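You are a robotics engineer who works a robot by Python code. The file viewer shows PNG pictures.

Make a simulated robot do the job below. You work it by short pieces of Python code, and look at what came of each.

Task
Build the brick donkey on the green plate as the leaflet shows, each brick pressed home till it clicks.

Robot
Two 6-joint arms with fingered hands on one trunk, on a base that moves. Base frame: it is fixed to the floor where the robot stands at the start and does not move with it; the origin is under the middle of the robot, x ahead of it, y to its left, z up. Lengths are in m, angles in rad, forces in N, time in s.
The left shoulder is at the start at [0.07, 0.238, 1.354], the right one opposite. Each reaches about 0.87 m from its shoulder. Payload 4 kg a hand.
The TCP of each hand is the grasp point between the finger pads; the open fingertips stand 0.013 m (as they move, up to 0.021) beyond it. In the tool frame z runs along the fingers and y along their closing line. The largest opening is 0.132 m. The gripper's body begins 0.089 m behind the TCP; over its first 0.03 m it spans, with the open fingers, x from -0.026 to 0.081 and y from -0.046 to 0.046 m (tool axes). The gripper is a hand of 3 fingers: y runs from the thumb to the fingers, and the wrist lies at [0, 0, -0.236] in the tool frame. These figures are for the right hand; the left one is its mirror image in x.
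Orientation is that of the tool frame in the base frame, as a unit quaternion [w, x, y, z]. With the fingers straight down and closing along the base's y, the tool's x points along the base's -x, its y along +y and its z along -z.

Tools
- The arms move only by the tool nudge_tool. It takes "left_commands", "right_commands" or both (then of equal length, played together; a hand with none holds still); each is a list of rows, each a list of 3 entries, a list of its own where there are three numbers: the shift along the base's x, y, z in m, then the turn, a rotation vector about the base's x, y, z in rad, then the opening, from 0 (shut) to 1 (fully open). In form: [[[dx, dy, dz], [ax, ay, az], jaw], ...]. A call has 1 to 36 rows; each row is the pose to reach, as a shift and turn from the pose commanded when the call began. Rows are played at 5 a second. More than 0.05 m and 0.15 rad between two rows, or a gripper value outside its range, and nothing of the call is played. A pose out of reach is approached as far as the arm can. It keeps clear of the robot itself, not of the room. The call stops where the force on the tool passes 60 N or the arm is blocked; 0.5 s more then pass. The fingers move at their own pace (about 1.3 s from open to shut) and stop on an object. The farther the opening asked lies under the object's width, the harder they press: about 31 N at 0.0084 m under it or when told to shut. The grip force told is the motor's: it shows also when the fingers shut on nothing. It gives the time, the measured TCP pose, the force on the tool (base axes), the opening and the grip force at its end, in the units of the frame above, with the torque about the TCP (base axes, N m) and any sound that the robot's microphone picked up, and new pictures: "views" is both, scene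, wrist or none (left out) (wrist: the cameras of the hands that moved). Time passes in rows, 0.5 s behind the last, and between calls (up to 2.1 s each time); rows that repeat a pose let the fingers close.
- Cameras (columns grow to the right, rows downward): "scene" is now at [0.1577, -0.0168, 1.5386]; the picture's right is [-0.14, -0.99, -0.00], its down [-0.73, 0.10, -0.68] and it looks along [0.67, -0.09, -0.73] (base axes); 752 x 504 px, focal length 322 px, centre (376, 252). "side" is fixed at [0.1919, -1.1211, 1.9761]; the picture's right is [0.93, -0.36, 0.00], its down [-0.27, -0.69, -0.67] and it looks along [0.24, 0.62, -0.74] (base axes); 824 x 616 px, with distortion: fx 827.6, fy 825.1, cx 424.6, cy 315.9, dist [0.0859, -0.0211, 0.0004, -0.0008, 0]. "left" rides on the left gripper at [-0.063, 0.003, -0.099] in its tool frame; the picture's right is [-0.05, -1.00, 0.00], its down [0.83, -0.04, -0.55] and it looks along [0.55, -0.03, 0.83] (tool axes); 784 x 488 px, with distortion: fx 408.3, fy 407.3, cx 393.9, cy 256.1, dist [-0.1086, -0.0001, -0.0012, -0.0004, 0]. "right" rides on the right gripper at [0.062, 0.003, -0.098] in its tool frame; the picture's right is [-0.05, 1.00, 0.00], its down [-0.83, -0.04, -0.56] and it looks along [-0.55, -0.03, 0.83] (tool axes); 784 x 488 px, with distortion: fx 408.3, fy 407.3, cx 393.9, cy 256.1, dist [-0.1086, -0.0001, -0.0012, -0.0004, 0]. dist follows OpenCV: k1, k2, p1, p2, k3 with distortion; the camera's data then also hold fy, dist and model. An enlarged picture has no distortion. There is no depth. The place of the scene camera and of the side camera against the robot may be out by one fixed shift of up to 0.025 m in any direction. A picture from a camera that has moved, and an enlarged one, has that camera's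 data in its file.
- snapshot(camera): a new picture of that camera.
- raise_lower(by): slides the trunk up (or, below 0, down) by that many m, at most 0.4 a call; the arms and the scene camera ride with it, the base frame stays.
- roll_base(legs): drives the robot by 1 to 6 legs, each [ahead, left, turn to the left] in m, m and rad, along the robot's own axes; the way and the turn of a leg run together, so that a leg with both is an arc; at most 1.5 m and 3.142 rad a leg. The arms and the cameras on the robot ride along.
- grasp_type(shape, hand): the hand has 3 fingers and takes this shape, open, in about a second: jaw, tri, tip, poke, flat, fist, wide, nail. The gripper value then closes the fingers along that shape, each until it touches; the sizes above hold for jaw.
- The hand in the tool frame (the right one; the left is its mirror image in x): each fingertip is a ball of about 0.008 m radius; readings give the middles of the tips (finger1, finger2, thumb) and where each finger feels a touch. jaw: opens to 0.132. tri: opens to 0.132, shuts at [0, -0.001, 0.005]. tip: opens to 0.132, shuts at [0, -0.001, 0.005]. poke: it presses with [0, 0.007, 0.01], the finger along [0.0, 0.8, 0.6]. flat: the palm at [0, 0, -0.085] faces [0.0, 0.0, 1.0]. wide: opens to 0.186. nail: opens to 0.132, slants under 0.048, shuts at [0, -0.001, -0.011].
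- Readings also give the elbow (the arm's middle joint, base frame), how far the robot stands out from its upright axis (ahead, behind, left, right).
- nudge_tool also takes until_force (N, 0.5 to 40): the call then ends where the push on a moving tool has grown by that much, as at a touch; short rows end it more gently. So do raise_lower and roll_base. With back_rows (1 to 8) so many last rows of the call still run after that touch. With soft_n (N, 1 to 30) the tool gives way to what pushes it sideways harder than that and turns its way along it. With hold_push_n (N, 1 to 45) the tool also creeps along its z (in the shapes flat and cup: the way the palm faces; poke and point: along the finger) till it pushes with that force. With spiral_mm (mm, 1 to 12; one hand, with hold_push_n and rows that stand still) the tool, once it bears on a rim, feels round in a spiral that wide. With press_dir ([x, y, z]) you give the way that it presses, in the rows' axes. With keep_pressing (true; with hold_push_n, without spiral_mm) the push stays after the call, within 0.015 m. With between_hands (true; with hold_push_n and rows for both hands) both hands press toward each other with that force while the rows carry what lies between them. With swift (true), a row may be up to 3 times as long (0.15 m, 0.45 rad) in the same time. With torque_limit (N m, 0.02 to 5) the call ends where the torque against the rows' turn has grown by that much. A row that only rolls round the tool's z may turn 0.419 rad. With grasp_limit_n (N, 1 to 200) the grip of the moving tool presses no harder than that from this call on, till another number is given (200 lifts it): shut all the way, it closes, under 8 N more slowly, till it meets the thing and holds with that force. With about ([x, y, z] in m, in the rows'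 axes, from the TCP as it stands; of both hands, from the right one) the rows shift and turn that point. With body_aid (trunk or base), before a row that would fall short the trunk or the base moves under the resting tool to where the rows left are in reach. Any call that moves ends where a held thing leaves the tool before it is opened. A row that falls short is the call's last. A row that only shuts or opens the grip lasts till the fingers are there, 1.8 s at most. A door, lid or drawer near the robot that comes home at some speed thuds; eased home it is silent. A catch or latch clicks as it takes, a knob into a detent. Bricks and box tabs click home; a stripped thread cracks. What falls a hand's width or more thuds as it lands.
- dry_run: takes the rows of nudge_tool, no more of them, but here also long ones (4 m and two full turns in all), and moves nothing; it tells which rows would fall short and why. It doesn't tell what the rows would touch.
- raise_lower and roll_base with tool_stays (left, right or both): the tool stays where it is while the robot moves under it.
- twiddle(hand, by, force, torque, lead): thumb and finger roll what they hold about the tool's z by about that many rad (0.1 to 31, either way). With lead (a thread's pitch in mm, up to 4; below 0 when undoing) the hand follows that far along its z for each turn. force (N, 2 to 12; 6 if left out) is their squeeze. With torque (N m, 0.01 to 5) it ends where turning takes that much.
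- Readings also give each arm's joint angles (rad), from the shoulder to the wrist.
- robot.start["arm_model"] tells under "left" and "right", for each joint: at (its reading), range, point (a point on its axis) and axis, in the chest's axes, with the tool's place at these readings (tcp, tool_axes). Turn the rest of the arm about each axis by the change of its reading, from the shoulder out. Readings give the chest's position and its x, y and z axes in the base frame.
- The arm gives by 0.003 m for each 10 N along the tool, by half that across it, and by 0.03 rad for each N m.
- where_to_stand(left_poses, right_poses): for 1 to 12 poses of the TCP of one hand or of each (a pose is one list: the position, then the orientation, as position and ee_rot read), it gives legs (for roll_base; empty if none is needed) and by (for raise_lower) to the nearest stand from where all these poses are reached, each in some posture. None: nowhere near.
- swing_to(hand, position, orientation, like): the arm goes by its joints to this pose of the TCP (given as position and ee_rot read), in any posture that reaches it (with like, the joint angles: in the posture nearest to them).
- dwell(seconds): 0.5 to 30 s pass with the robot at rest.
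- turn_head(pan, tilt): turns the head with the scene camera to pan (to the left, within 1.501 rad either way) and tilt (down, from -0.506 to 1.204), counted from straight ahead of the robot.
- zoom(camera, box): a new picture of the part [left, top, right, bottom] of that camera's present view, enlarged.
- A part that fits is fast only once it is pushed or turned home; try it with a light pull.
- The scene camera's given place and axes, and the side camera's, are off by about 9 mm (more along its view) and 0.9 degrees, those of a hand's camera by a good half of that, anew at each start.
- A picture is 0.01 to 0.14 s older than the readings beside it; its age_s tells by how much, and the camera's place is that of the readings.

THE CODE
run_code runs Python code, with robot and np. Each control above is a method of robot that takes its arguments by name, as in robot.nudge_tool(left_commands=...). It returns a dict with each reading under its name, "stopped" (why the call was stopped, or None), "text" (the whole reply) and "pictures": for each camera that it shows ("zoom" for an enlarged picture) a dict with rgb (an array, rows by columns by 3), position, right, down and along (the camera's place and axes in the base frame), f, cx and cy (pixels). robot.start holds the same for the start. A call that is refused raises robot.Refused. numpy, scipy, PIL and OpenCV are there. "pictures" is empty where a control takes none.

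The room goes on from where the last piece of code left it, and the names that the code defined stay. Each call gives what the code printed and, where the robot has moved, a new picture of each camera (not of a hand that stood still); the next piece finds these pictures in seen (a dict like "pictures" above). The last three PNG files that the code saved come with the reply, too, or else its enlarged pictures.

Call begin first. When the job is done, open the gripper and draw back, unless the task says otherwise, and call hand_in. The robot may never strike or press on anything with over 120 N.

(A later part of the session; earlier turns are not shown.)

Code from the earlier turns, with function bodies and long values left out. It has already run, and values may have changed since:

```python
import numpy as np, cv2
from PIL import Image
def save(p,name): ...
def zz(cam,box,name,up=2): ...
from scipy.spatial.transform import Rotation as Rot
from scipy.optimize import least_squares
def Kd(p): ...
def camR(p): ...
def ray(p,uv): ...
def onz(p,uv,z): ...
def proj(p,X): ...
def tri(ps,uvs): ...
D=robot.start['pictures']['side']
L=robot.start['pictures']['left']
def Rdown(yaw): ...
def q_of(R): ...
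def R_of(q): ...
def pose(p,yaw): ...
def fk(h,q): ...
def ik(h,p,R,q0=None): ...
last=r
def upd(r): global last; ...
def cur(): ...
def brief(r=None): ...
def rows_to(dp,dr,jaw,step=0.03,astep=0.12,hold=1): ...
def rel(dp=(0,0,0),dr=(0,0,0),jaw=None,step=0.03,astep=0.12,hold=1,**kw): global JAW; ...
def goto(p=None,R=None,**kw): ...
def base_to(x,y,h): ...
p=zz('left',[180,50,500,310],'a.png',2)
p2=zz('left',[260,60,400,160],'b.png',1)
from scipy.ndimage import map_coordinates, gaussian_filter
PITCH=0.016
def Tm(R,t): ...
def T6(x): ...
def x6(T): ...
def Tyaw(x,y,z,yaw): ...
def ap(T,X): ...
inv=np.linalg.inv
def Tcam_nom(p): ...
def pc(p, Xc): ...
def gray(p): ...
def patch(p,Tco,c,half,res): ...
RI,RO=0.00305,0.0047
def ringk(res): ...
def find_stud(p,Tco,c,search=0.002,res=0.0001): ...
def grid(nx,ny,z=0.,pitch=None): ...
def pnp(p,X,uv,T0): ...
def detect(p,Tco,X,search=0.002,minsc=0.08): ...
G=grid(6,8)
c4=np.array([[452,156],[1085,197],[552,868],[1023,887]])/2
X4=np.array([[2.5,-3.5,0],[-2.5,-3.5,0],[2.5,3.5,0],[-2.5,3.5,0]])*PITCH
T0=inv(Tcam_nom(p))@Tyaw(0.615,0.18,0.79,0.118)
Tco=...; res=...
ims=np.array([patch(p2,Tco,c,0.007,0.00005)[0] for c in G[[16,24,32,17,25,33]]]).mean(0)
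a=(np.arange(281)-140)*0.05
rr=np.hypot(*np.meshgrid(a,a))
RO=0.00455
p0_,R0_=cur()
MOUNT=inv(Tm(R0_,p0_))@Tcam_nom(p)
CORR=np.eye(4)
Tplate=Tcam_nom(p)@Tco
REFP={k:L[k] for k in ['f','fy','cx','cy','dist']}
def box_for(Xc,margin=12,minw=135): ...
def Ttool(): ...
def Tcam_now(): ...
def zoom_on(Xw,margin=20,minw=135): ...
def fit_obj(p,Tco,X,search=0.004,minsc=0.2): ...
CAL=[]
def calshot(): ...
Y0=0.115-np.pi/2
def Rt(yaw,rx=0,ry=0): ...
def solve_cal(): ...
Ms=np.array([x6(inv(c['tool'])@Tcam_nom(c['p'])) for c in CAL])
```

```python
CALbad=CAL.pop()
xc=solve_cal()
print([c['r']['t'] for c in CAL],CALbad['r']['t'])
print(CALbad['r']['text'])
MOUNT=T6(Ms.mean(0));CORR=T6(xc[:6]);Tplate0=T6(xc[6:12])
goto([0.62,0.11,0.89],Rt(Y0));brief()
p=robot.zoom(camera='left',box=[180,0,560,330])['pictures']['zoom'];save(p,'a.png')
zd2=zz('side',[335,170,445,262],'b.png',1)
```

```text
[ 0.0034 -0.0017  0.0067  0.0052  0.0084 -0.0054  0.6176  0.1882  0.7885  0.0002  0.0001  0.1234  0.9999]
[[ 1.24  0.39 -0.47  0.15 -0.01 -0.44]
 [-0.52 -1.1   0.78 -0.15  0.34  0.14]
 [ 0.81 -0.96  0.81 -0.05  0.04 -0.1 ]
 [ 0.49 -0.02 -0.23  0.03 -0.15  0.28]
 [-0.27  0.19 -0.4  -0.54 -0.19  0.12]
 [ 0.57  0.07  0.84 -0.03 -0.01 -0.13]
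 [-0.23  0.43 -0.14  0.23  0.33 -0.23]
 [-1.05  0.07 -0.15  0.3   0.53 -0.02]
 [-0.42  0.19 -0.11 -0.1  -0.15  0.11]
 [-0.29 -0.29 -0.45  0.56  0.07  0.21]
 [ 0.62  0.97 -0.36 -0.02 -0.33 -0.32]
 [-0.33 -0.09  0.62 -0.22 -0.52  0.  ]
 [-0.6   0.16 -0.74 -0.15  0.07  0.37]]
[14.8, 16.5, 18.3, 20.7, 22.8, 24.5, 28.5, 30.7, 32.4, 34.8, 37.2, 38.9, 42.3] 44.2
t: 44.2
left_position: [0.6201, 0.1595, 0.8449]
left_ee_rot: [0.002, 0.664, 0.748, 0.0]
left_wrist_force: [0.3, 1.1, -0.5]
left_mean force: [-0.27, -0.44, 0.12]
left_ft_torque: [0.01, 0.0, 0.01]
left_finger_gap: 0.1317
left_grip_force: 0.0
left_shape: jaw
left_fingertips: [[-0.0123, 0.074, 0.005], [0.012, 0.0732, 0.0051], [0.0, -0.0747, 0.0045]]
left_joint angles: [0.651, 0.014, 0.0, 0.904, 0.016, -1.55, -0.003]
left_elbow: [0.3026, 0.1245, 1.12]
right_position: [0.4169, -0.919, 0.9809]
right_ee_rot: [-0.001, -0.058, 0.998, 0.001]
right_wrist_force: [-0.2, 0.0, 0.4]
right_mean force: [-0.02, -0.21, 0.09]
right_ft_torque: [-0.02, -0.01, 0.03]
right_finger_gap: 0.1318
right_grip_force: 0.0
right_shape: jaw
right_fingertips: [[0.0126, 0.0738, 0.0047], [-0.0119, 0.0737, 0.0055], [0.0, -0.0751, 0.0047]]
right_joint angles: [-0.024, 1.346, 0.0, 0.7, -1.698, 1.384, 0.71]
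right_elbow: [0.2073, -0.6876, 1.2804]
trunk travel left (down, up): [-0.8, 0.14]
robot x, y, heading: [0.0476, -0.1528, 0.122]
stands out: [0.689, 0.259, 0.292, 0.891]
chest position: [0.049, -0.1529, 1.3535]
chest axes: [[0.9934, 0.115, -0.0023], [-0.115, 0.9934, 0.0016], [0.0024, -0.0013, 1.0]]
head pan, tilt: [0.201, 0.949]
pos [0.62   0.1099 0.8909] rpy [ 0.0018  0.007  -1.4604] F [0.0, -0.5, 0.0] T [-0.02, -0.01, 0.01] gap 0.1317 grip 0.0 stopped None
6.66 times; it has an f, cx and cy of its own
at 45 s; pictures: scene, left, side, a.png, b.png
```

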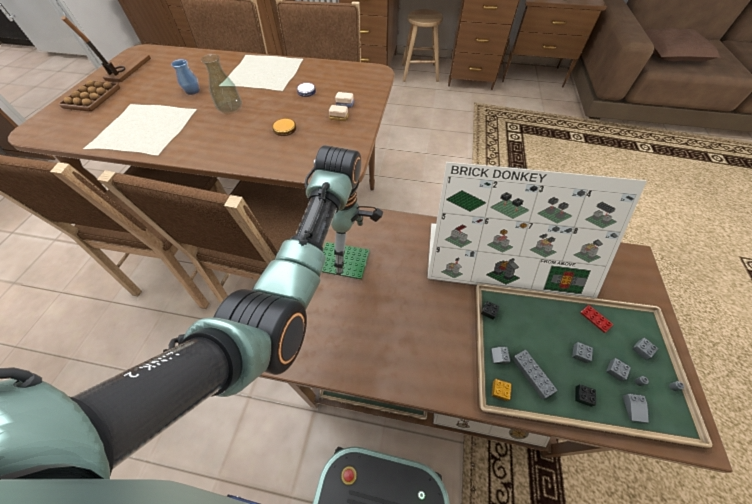

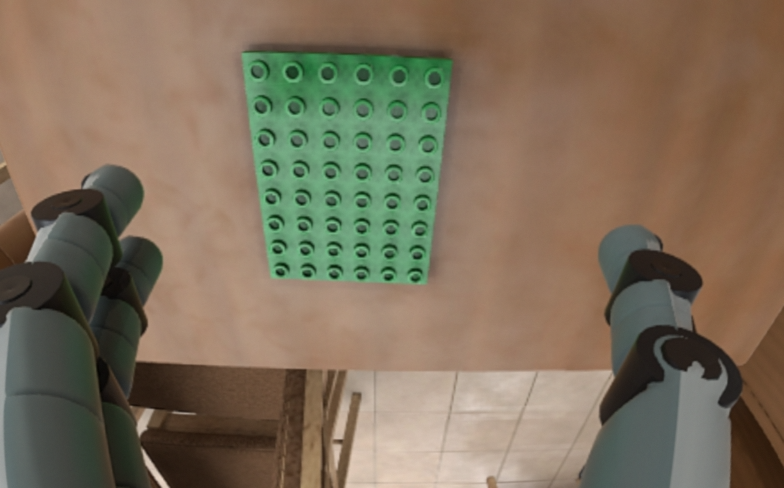

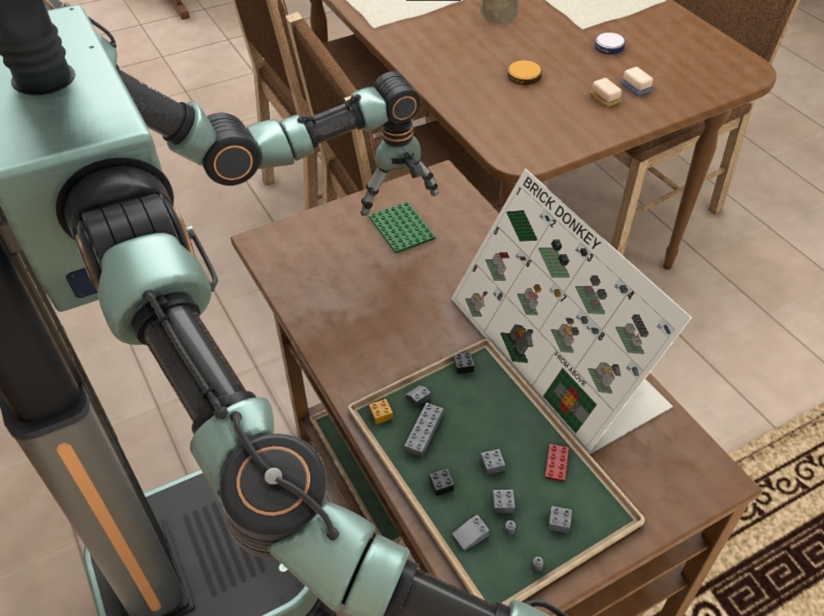

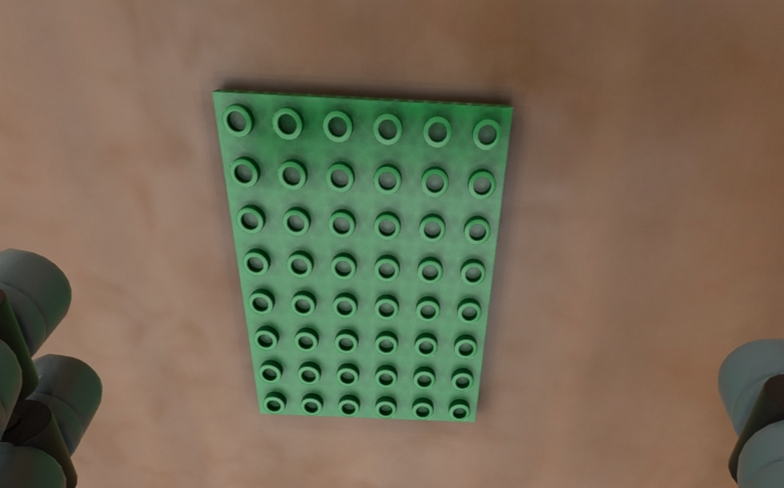

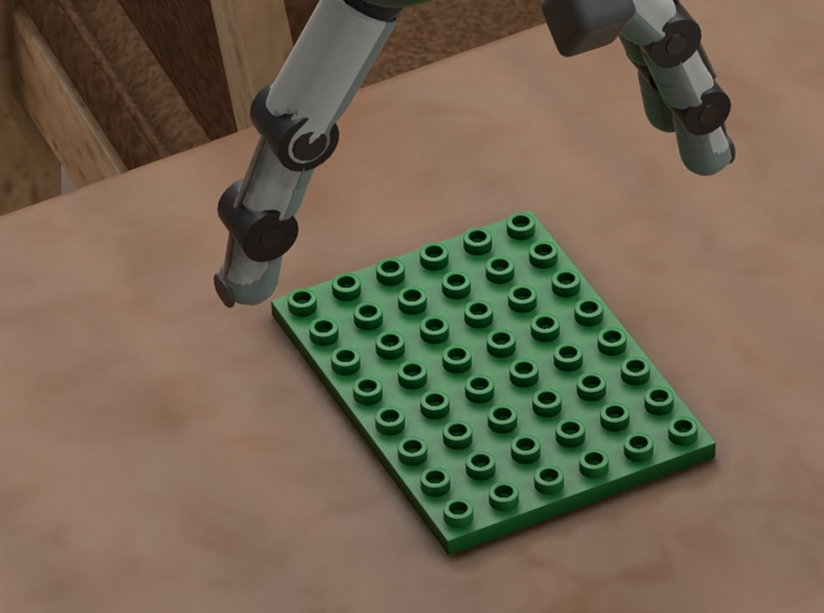

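```python
c4=np.array([[237,120],[486,134],[274,404],[458,410]],float)
Tco,res=pnp(p,X4,c4,inv(Tcam_nom(p)@CORR)@Tplate0@Tyaw(0,-0.048,0,0))
Tco,idx,uv,res=fit_obj(p,Tco,G,0.002);Tplate=Tcam_nom(p)@CORR@Tco
print(len(idx),res.std(),x6(Tplate),x6(inv(Tplate0)@Tplate))
# plate body corners -> stud height
for c,(sx,sy) in [((213,91),(1,-1)),((513,106),(-1,-1)),((260,413),(1,1)),((476,422),(-1,1))]:
    s=least_squares(lambda z:(pc(p,ap(Tco,[sx*0.0479,sy*0.0639,z[0]]))-c),[-0.004]);print(s.x,s.fun)
zt=zz('scene',[470,275,720,455],'a.png',2)
```

```text
48 0.055087547489159956 [ 0.636   0.1396  0.7891 -0.0007 -0.0016  0.1229] [ 0.0123 -0.0504  0.0006 -0.001  -0.0017 -0.0005]
[-0.0051] [-0.5246 -1.4052]
[-0.0046] [-0.5542  0.4755]
[-0.0043] [-0.3024 -0.1265]
[-0.0037] [-1.1141  0.1245]
2.80 times; it has an f, cx and cy of its own
at 45 s; pictures: a.png
```

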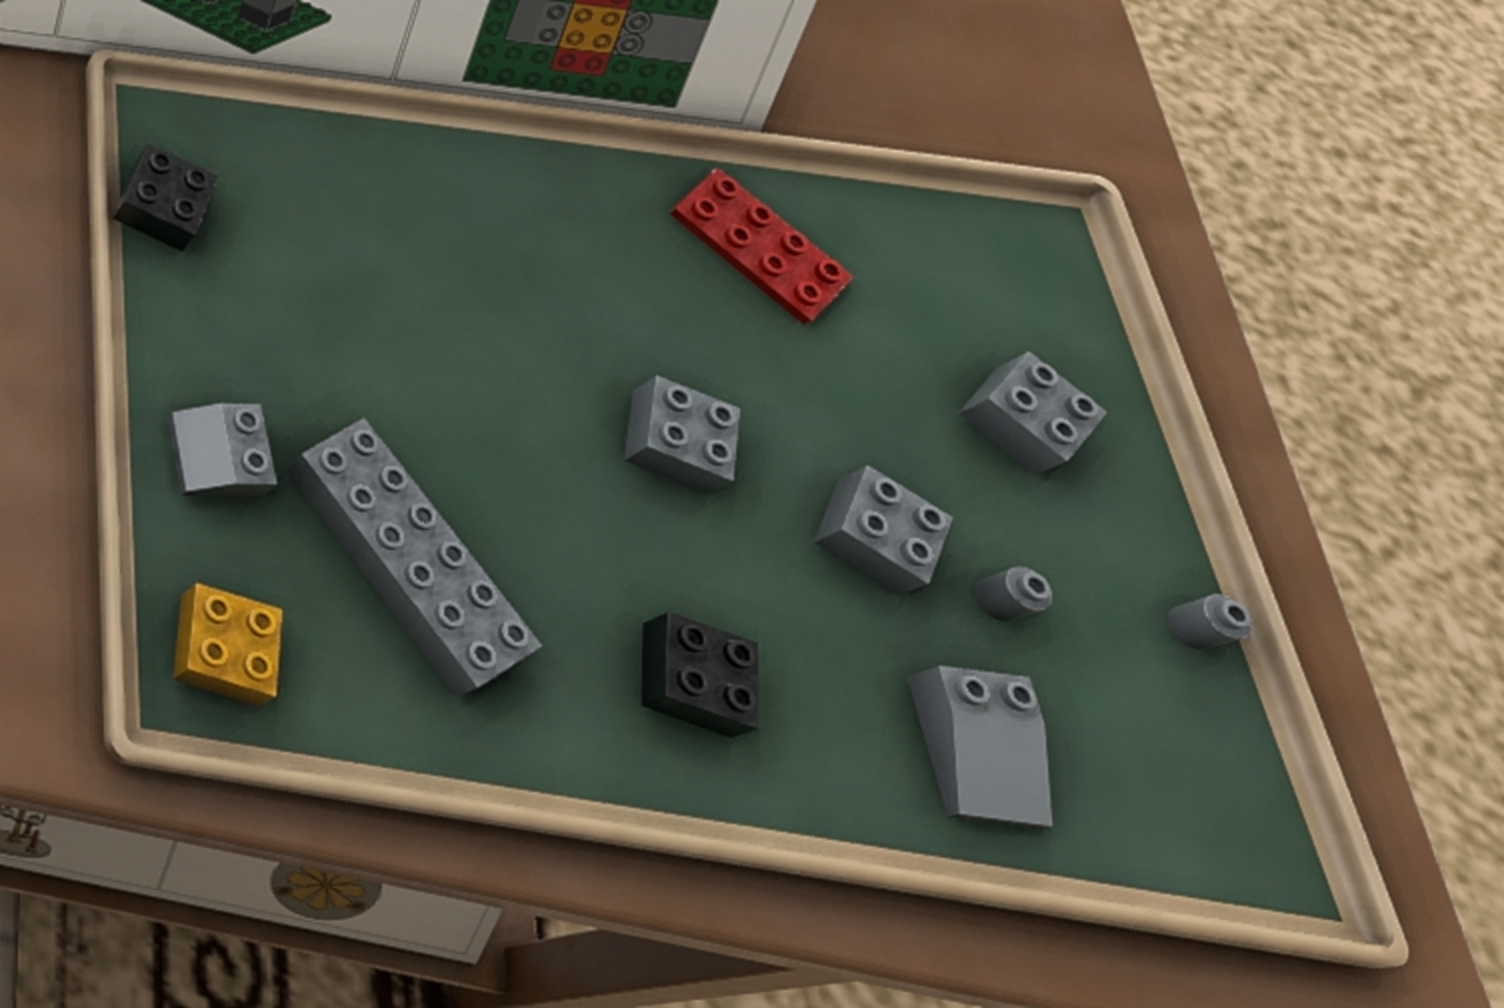

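```python
HD=0.115; nvec=np.array([np.cos(HD),np.sin(HD)]); tvec=np.array([-np.sin(HD),np.cos(HD)])
def nt(P): P=np.asarray(P);return np.array([P[...,:2]@nvec,P[...,:2]@tvec]).T
studs={'blk1':[(159,161),(197,177),(185,207),(147,190)],'blk2':[(692,636),(738,652),(738,696),(691,680)],'yel':[(217,608),(262,621),(258,664),(214,651)],
'g1':[(678,397),(721,413),(718,450),(675,433)],'g2':[(886,489),(930,517),(919,550),(874,522)],'g3':[(1043,373),(1083,405),(1063,429),(1022,398)],
'long':[(364,440),(514,634),(482,654),(332,458)],'red':[(726,186),(829,270),(809,291),(705,207)],'sl2':[(246,419),(255,460)],'sl3':[(974,689),(1019,693)],'r1':[(1034,582)],'r2':[(1234,611)]}
zsp=robot.zoom(camera='scene',box=[310,235,380,290])['pictures']['zoom']
BR={}
for k,v in studs.items():
    P=onz(zt,np.array(v)/2,0.792 if k=='red' else 0.805);c=P.mean(0)
    yaw=np.arctan2(*(P[1]-P[0])[1::-1]) if len(P)>1 else 0
    if len(P)==4:
        d=(P[1]-P[0]+P[2]-P[3]);yaw=np.arctan2(d[1],d[0])
    BR[k]=(c,yaw);print(k,c,round(np.degrees(yaw),1),nt(c),np.linalg.norm(P[0]-P[-1]).round(4))
print('leg foot',nt(onz(D,(303,437),0.0)),'shelf',nt(onz(D,(312,415),0.15)),'edge',nt(onz(D,[(232,238),(400,520)],0.785)))
for sh in ['tri','tip','nail','jaw']:
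    r=upd(robot.grasp_type(shape=sh,hand='left'))
    for j in [0.5,0.25,0.12]:
        r=rel(jaw=j,hold=3);print(sh,j,r['left_finger_gap'],r['left_fingertips'])
        if j==0.25:
            im=robot.snapshot(camera='left')['pictures']['left']
            if sh!='tri': save(im,sh+'.png')
```

```text
blk1 [ 0.6054 -0.2771  0.805 ] -99.7 [ 0.5696 -0.3448] 0.0161
blk2 [ 0.4686 -0.4917  0.805 ] -92.1 [ 0.4091 -0.5423] 0.0166
yel [ 0.4241 -0.3218  0.805 ] -88.3 [ 0.3844 -0.3683] 0.016
g1 [ 0.564  -0.4901  0.805 ] -96.3 [ 0.5041 -0.5516] 0.0161
g2 [ 0.5483 -0.564   0.805 ] -112.2 [ 0.48   -0.6232] 0.0163
g3 [ 0.6182 -0.6269  0.805 ] -124.2 [ 0.5422 -0.6937] 0.0171
long [ 0.4806 -0.386   0.805 ] -135.1 [ 0.4331 -0.4386] 0.0163
red [ 0.6669 -0.529   0.792 ] -125.1 [ 0.6018 -0.6021] 0.0166
sl2 [ 0.5015 -0.3197  0.805 ] -162.7 [ 0.4615 -0.3751] 0.0165
sl3 [ 0.4916 -0.5903  0.805 ] -76.8 [ 0.4206 -0.6428] 0.016
r1 [ 0.5385 -0.6092  0.805 ] 0.0 [ 0.465 -0.667] 0.0
r2 [ 0.5504 -0.6796  0.805 ] 0.0 [ 0.4688 -0.7383] 0.0
leg foot [[0.3739 0.1883]] shelf [[0.3978 0.1415]] edge [[ 0.3088  0.1964]
 [ 0.326  -0.5541]]
tri 0.5 0.0663 [[-0.0121, 0.0412, 0.0055], [0.0116, 0.0408, 0.0057], [-0.0003, -0.0414, 0.0049]]
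tri 0.25 0.0331 [[-0.0121, 0.0235, 0.0046], [0.012, 0.0232, 0.0051], [-0.0008, -0.0263, 0.0049]]
tri 0.12 0.0163 [[-0.0128, 0.0158, 0.0046], [0.0127, 0.0166, 0.0051], [-0.0001, -0.0165, 0.0037]]
tip 0.5 0.0663 [[-0.0123, 0.0414, 0.0049], [0.0124, 0.0415, 0.0044], [0.0004, -0.0434, 0.0039]]
tip 0.25 0.033 [[-0.0116, 0.0242, 0.0052], [0.0123, 0.0237, 0.0056], [0.0008, -0.025, 0.0034]]
tip 0.12 0.0159 [[-0.0117, 0.0165, 0.0049], [0.0121, 0.0164, 0.0051], [0.0001, -0.0169, 0.0041]]
nail 0.5 0.0663 [[-0.0122, 0.0412, 0.0007], [0.0118, 0.0403, 0.0004], [-0.0006, -0.0423, 0.0003]]
nail 0.25 0.0345 [[-0.012, 0.0234, -0.0107], [0.0119, 0.0241, -0.0109], [0.0003, -0.0261, -0.0117]]
nail 0.12 0.015 [[-0.0125, 0.016, -0.0112], [0.0118, 0.0162, -0.0116], [0.0001, -0.017, -0.0127]]
jaw 0.5 0.0653 [[-0.0118, 0.0399, 0.0051], [0.012, 0.0402, 0.0045], [-0.0002, -0.0424, 0.0037]]
jaw 0.25 0.0326 [[-0.0119, 0.0241, 0.0056], [0.0114, 0.0239, 0.0054], [-0.0002, -0.0251, 0.0042]]
jaw 0.12 0.0156 [[-0.0121, 0.0157, 0.0044], [0.0122, 0.0163, 0.005], [-0.0002, -0.0164, 0.0045]]
at 73 s; pictures: scene, left, side, tip.png, nail.png, jaw.png
```

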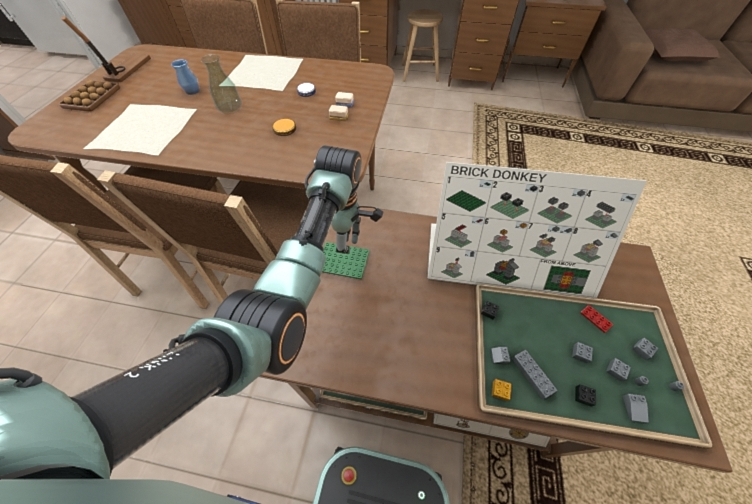

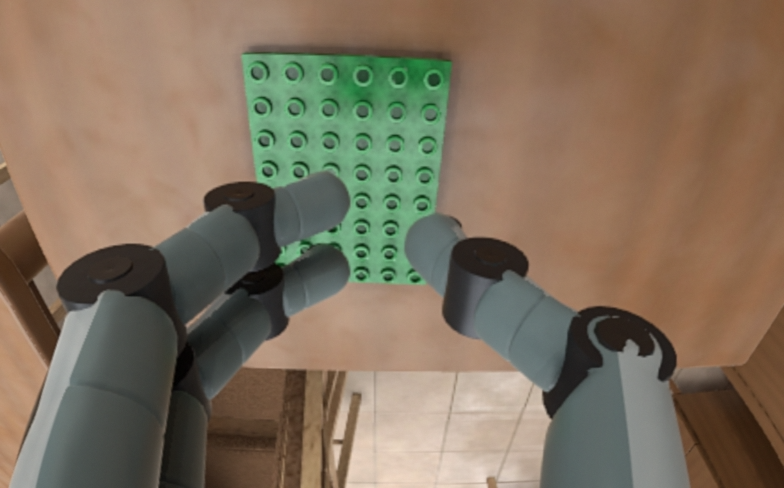

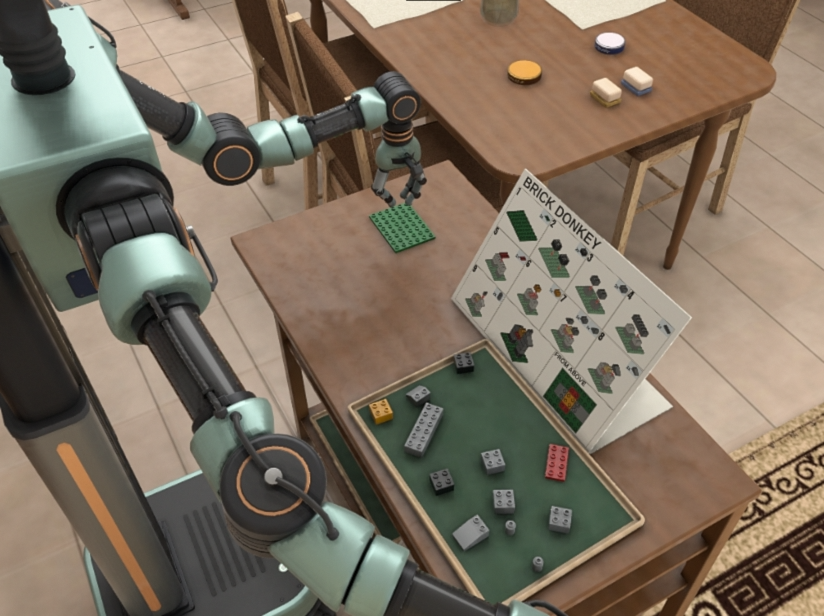

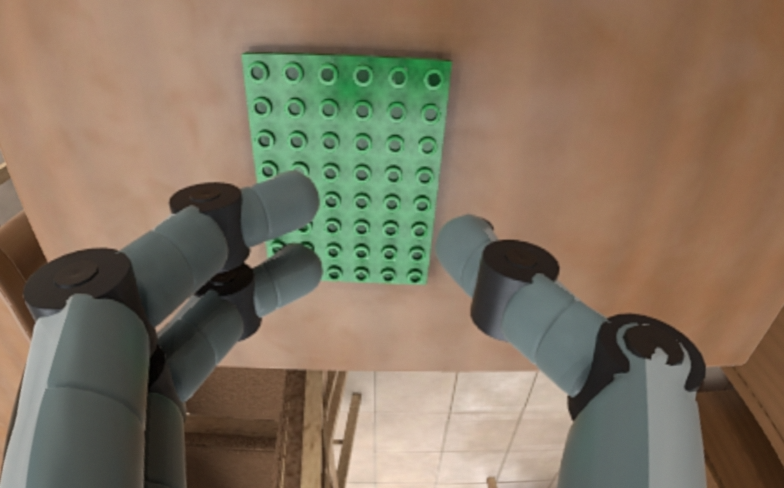

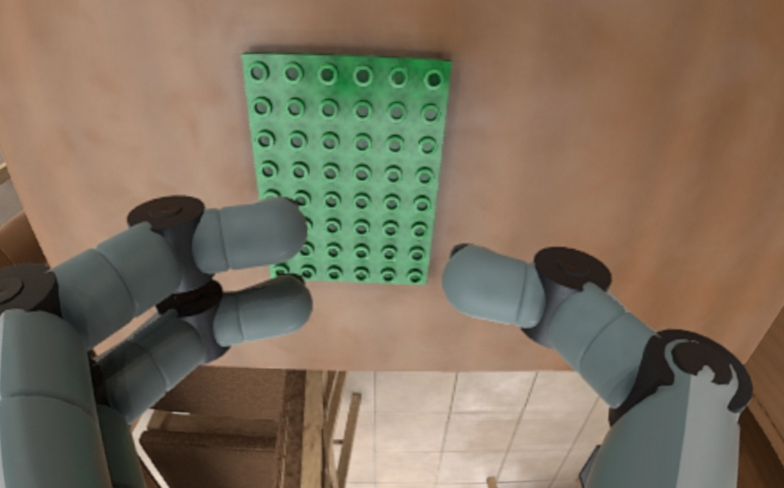

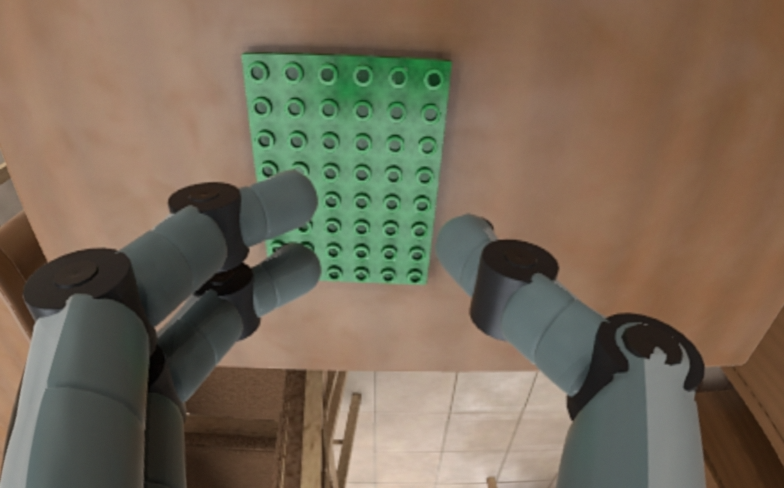

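```python
def W(n,t): return n*nvec+t*tvec
def base_nt():
    return nt(np.array(last['chest position']))
def drive_nt(n,t):
    bn,bt=base_nt();h=np.arctan2(last['chest axes'][0][1],last['chest axes'][0][0])
    d=W(n-bn,t-bt);c,s=np.cos(h),np.sin(h)
    turn=float(HD-h) if abs(HD-h)>0.02 else 0.0
    r=upd(robot.roll_base(legs=[[float(c*d[0]+s*d[1]),float(-s*d[0]+c*d[1]),turn]]))
    print('base nt',base_nt(),'odo',r['robot x, y, heading'],'chest',r['chest position'],r['chest axes'][0],r['stopped']);return r
def carry(z=0.885,a=0.50,yaw=None,**kw):
    bn,bt=base_nt();return goto(np.r_[W(bn+a,bt+0.26),z],Rdown(Y0 if yaw is None else yaw),**kw)
carry(jaw=0.45);brief()
print(base_nt())
r=drive_nt(-0.06,-0.5423-0.26);brief()
r=upd(robot.turn_head(pan=0.2,tilt=1.0))
```

```text
pos [0.5134 0.163  0.8842] rpy [-0.003  -0.0027 -1.4604] F [-0.2, -1.5, 0.4] T [0.01, 0.01, 0.0] gap 0.0589 grip 0.1 stopped None
[ 0.0311 -0.1578]
base nt [-0.07   -0.7836] odo [0.0294, -0.7915, 0.122] chest [0.0204, -0.7865, 1.3563] [0.9928, 0.1197, 0.0069] None
pos [ 0.4919 -0.4752  0.887 ] rpy [-0.0003 -0.0057 -1.4533] F [-0.1, 0.8, 0.2] T [0.0, -0.01, 0.01] gap 0.0589 grip 0.0 stopped None
at 79 s; pictures: scene, right, left, side
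```

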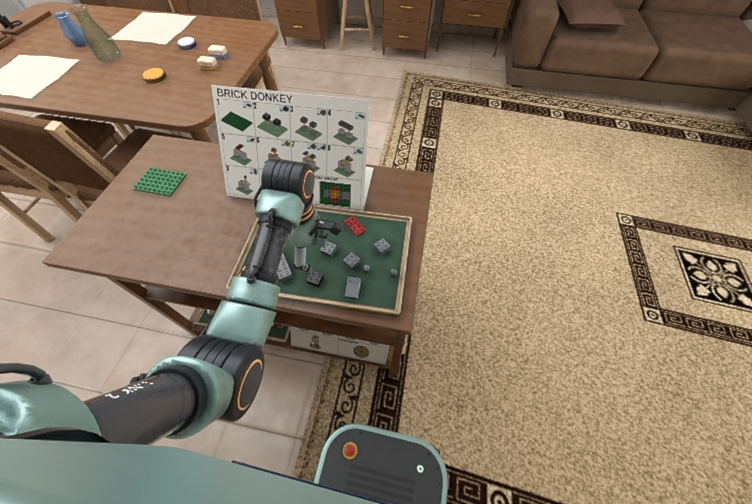

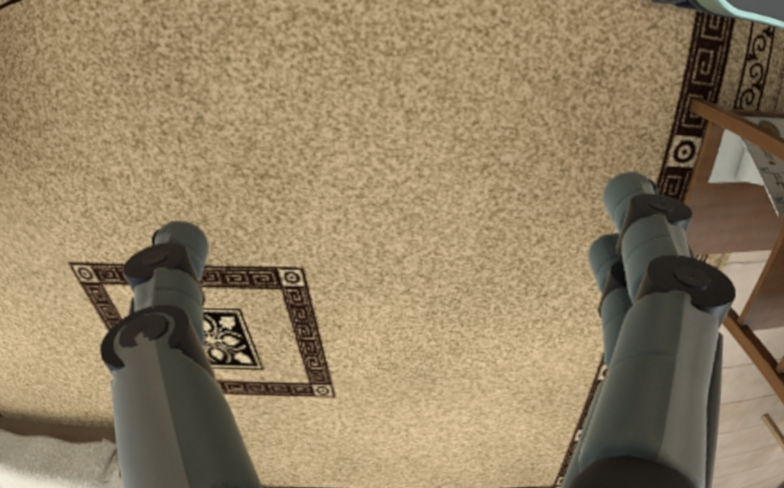

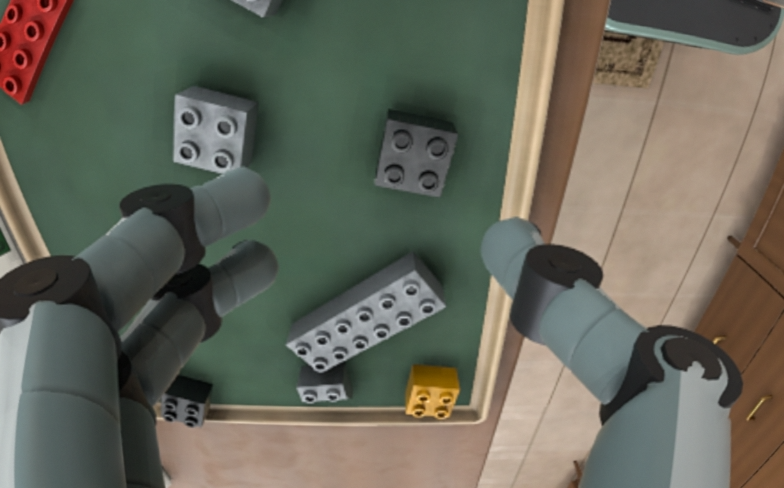

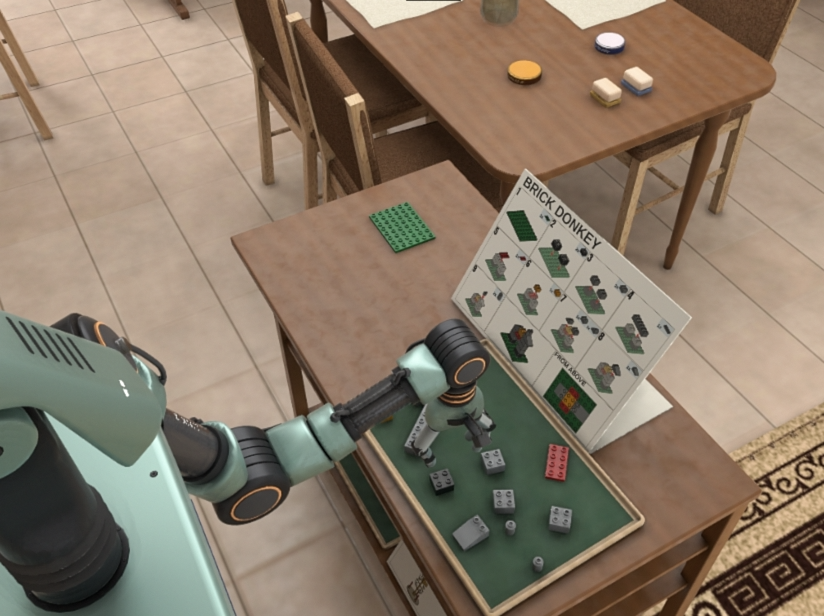

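```python
def Tcam_of(p): return Tcam_nom(p)@CORR
def scoremap(p,Tco,half,res=0.0002):
    im,ok=patch(p,Tco,[0,0,0],half+0.0058,res);k=ringk(res)
    return cv2.matchTemplate(np.log(im+15).astype(np.float32),k,cv2.TM_CCORR)
def coarse(p,Tco,X,search=0.015,dyaw=0.2,res=0.0002):
    half=np.abs(X[:,:2]).max()*1.2+search+0.004;sc=scoremap(p,Tco,half,res);sc=cv2.dilate(sc,np.ones((3,3)));h=sc.shape[0]//2;n=int(search/res);best=(-9,)
    for a in np.arange(-dyaw,dyaw+1e-6,0.01):
        Q=ap(Tyaw(0,0,0,a),X);acc=0
        for q in Q:
            i=h+int(round(q[0]/res));j=h+int(round(q[1]/res));acc=acc+sc[j-n:j+n+1,i-n:i+n+1]
        j,i=np.unravel_index(acc.argmax(),acc.shape)
        if acc[j,i]>best[0]: best=(acc[j,i],(i-n)*res,(j-n)*res,a)
    return Tco@Tyaw(best[1],best[2],0,best[3]),best[0]/len(X)
def pnp_prior(p,X,uv,T0,sig):
    sig=np.array(sig,float)
    s=least_squares(lambda x:np.r_[(pc(p,ap(T0@T6(x),X))-uv).ravel()/0.3,x/sig],np.zeros(6),x_scale=[1e-3]*3+[1e-2]*3)
    return T0@T6(s.x),s.fun[:-6].reshape(-1,2)*0.3
def overlay(p,items,name,up=1):
    im=np.ascontiguousarray(np.asarray(p['rgb']).astype(np.uint8));im=cv2.resize(im,None,fx=up,fy=up,interpolation=cv2.INTER_CUBIC)
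    for Tco,polys,col in items:
        for P in polys:
            uv=(pc(p,ap(Tco,P))+0.5)*up-0.5
            cv2.polylines(im,[np.round(uv*16).astype(np.int32)],False,col,1,cv2.LINE_AA,4)
    Image.fromarray(im).save(name)
SH=0.0045;BH=0.0192
def circ(c,r): a=np.linspace(0,2*np.pi,33);return np.c_[c[0]+r*np.cos(a),c[1]+r*np.sin(a),np.full(33,c[2])]
def wire(nx,ny,h=BH,X=None):
    X=grid(nx,ny) if X is None else X
    a,b=nx*PITCH/2-1e-4,ny*PITCH/2-1e-4;Q=np.array([[a,b],[-a,b],[-a,-b],[a,-b],[a,b]])
    out=[np.c_[Q,np.full(5,-SH)],np.c_[Q,np.full(5,-SH-h)]]+[np.array([[x,y,-SH],[x,y,-SH-h]]) for x,y in Q[:4]]
    return out+[circ(c,RI) for c in X]
def locate(Tw,X,search=0.015,dyaw=0.2,sig=(1,1,0.003,0.004,0.004,1),minsc=0.05,p=None):
    if p is None:
        e=np.abs(X[:,:2]).max(0)+0.01+search*0.6
        p=zoom_on(ap(Tw,[[sx*e[0],sy*e[1],z] for sx in(-1,1) for sy in(-1,1) for z in(0,-0.022)]),5)
    T0=inv(Tcam_of(p))@Tw
    Tco,sc0=coarse(p,T0,X,search,dyaw)
    for s in [0.0012,0.0006]:
        idx,uv,sc=detect(p,Tco,X,s,minsc);Tn,res=pnp_prior(p,X[idx],uv,Tco,sig)
        if s>0.001: Tco=Tn
    Tw=Tcam_of(p)@Tn
    print('loc',len(idx),'/',len(X),'sc',sc.round(2),'res',res.std().round(2),x6(Tw))
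    return Tw,Tn,p
G22=grid(2,2)
c,yaw=BR['g1'];Tg,Tco,p=locate(Tyaw(*c,yaw),G22);overlay(p,[(Tco,wire(2,2),(255,0,0))],'a.png')
c,yaw=BR['blk2'];Tb,Tco,p=locate(Tyaw(*c,yaw),G22);overlay(p,[(Tco,wire(2,2),(255,0,0))],'b.png');save(p,'c.png')
```

```text
loc 2 / 4 sc [0.54 0.54] res 0.0 [ 0.5691 -0.4852  0.8055  0.0001 -0.     -1.6816]
loc 2 / 4 sc [0.58 0.58] res 0.0 [ 0.4775 -0.49    0.8053 -0.      0.     -1.595 ]
at 79 s; pictures: a.png, b.png, c.png
```

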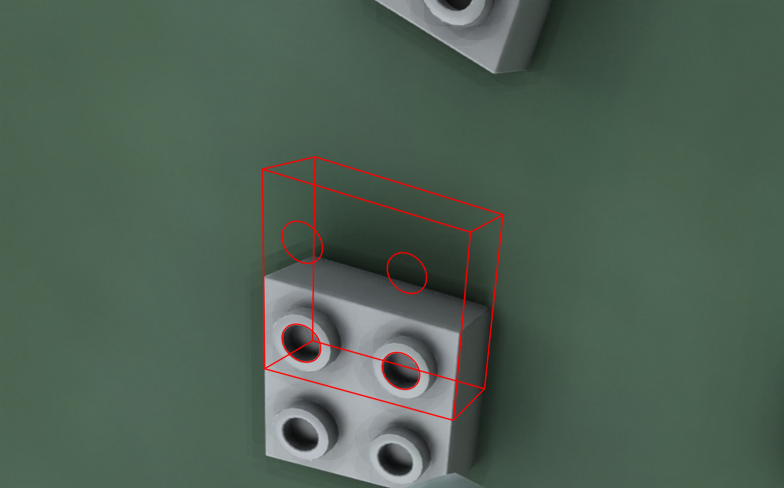

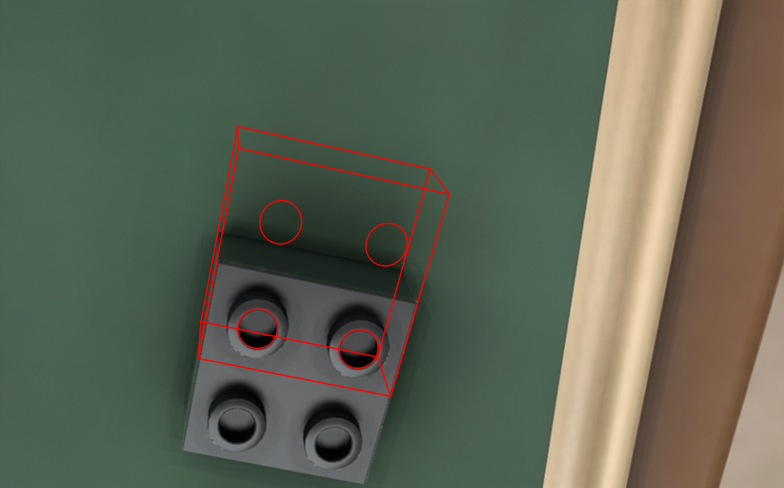

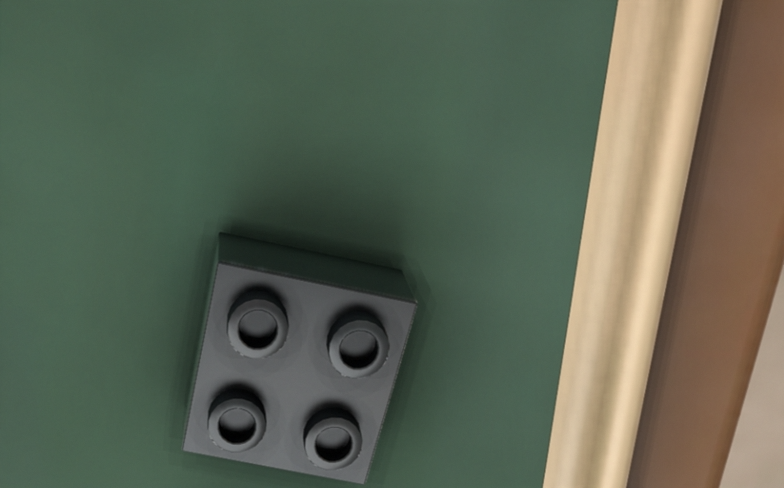

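```python
for k in BR: BR[k]=(BR[k][0]+[0.007,0.019,0],BR[k][1])
c,yaw=BR['g1'];Tg,Tco,p=locate(Tyaw(*c,yaw),G22,0.01);overlay(p,[(Tco,wire(2,2),(255,0,0))],'a.png')
c,yaw=BR['blk2'];Tb,Tco,p=locate(Tyaw(*c,yaw),G22,0.01)
def yaw_of(T): return np.arctan2(T[1,0],T[0,0])
gy=yaw_of(Tb)
goto(Tb[:3,3]+[0,0,0.035],Rdown(gy),jaw=0.42);brief()
upd(robot.dwell(seconds=0.5))
Tb,Tco,p=locate(Tb,G22,0.004,0.05);overlay(p,[(Tco,wire(2,2),(255,0,0))],'b.png')
print('in tool',x6(MOUNT@CORR@Tco))
```

```text
loc 4 / 4 sc [0.54 0.56 0.54 0.55] res 0.02 [ 0.5709 -0.4692  0.8056  0.0002 -0.0005 -1.6817]
loc 4 / 4 sc [0.66 0.67 0.61 0.62] res 0.04 [ 0.4778 -0.474   0.8054  0.0008  0.0009 -1.5949]
pos [ 0.4821 -0.4749  0.8388] rpy [-0.0057  0.0027 -1.5991] F [-0.1, -0.4, 0.2] T [0.01, -0.01, 0.0] gap 0.0559 grip 0.0 stopped None
loc 4 / 4 sc [0.79 0.84 0.68 0.71] res 0.03 [ 0.4778 -0.4736  0.8063  0.0013  0.0008 -1.5944]
in tool [ 0.0017 -0.0038  0.0316 -0.0083 -3.1391  0.0021]
at 81 s; pictures: scene, left, side, a.png, b.png
```

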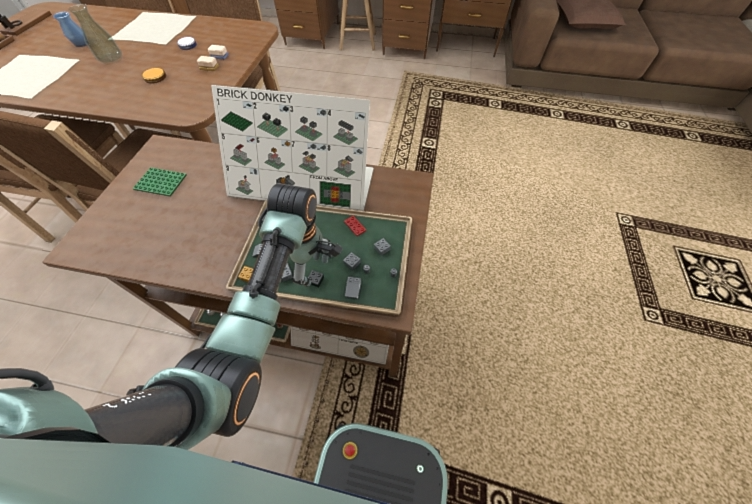

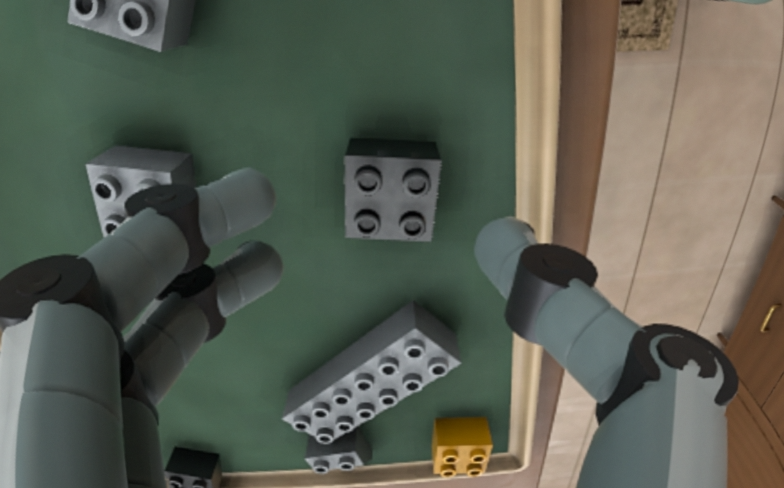

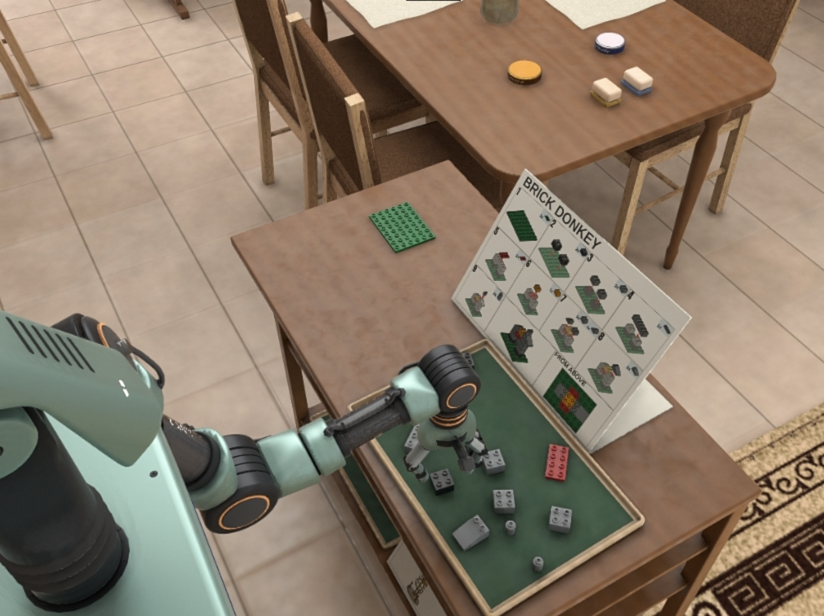

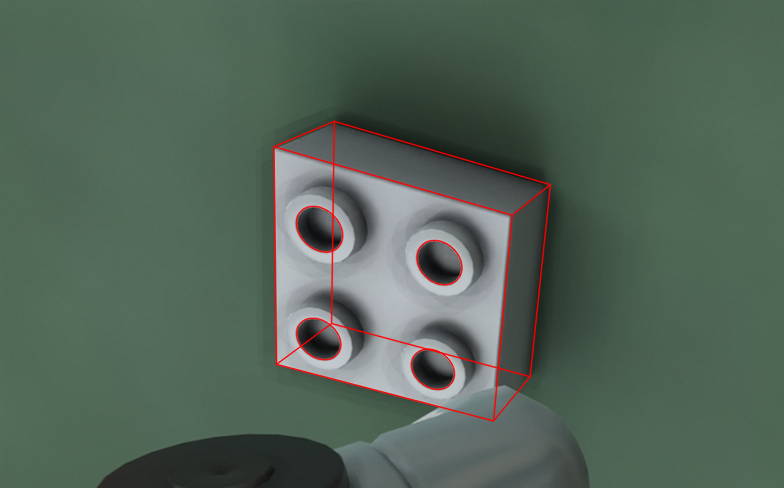

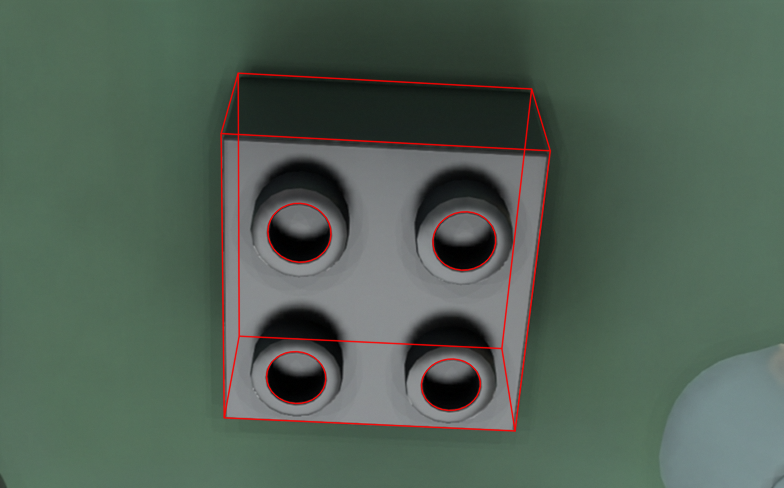

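```python
TC=MOUNT@CORR   # camera in tool
def tips_overlay(name):
    p=robot.zoom(camera='left',box=[250,140,550,326])['pictures']['zoom'];polys=[]
    for t in last['left_fingertips']:
        c=ap(inv(TC),t);u=np.cross(c,[0,1,0]);u/=np.linalg.norm(u);v=np.cross(c,u);v/=np.linalg.norm(v);a=np.linspace(0,2*np.pi,40)[:,None]
        polys.append(c+0.008*(np.cos(a)*u+np.sin(a)*v))
    overlay(p,[(np.eye(4),polys,(255,0,0))],name);return p
def servo_to(Tto,Tdes,frac=1.0,**kw):
    """Tto: object in tool now, Tdes: wanted object in tool"""
    T0=Ttool();T1=T0@Tto@inv(Tdes)
    return rel((T1[:3,3]-T0[:3,3])*frac,Rot.from_matrix(T1[:3,:3]@T0[:3,:3].T).as_rotvec()*frac,**kw)
FLIP=np.diag([-1.,1,-1])
def des(z,x=0,y=-0.0003): return Tm(FLIP,[x,y,z])
servo_to(TC@Tco,des(0.012),jaw=0.33,step=0.008,hold=2);brief()
Tb,Tco,p=locate(Tb,G22,0.004,0.05);print('in tool',x6(inv(des(0))@TC@Tco))
tips_overlay('a.png');
```

```text
pos [ 0.4786 -0.474   0.8176] rpy [-0.0014 -0.0014 -1.5906] F [0.2, -0.1, 0.6] T [-0.03, -0.01, 0.0] gap 0.0442 grip 0.1 stopped None
loc 4 / 4 sc [0.87 0.94 0.72 0.76] res 0.05 [ 0.4775 -0.4731  0.8057  0.0042  0.0042 -1.5932]
in tool [-0.0008 -0.0002 -0.012   0.0023  0.0071 -0.0032]
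at 83 s; pictures: scene, left, side, a.png
```

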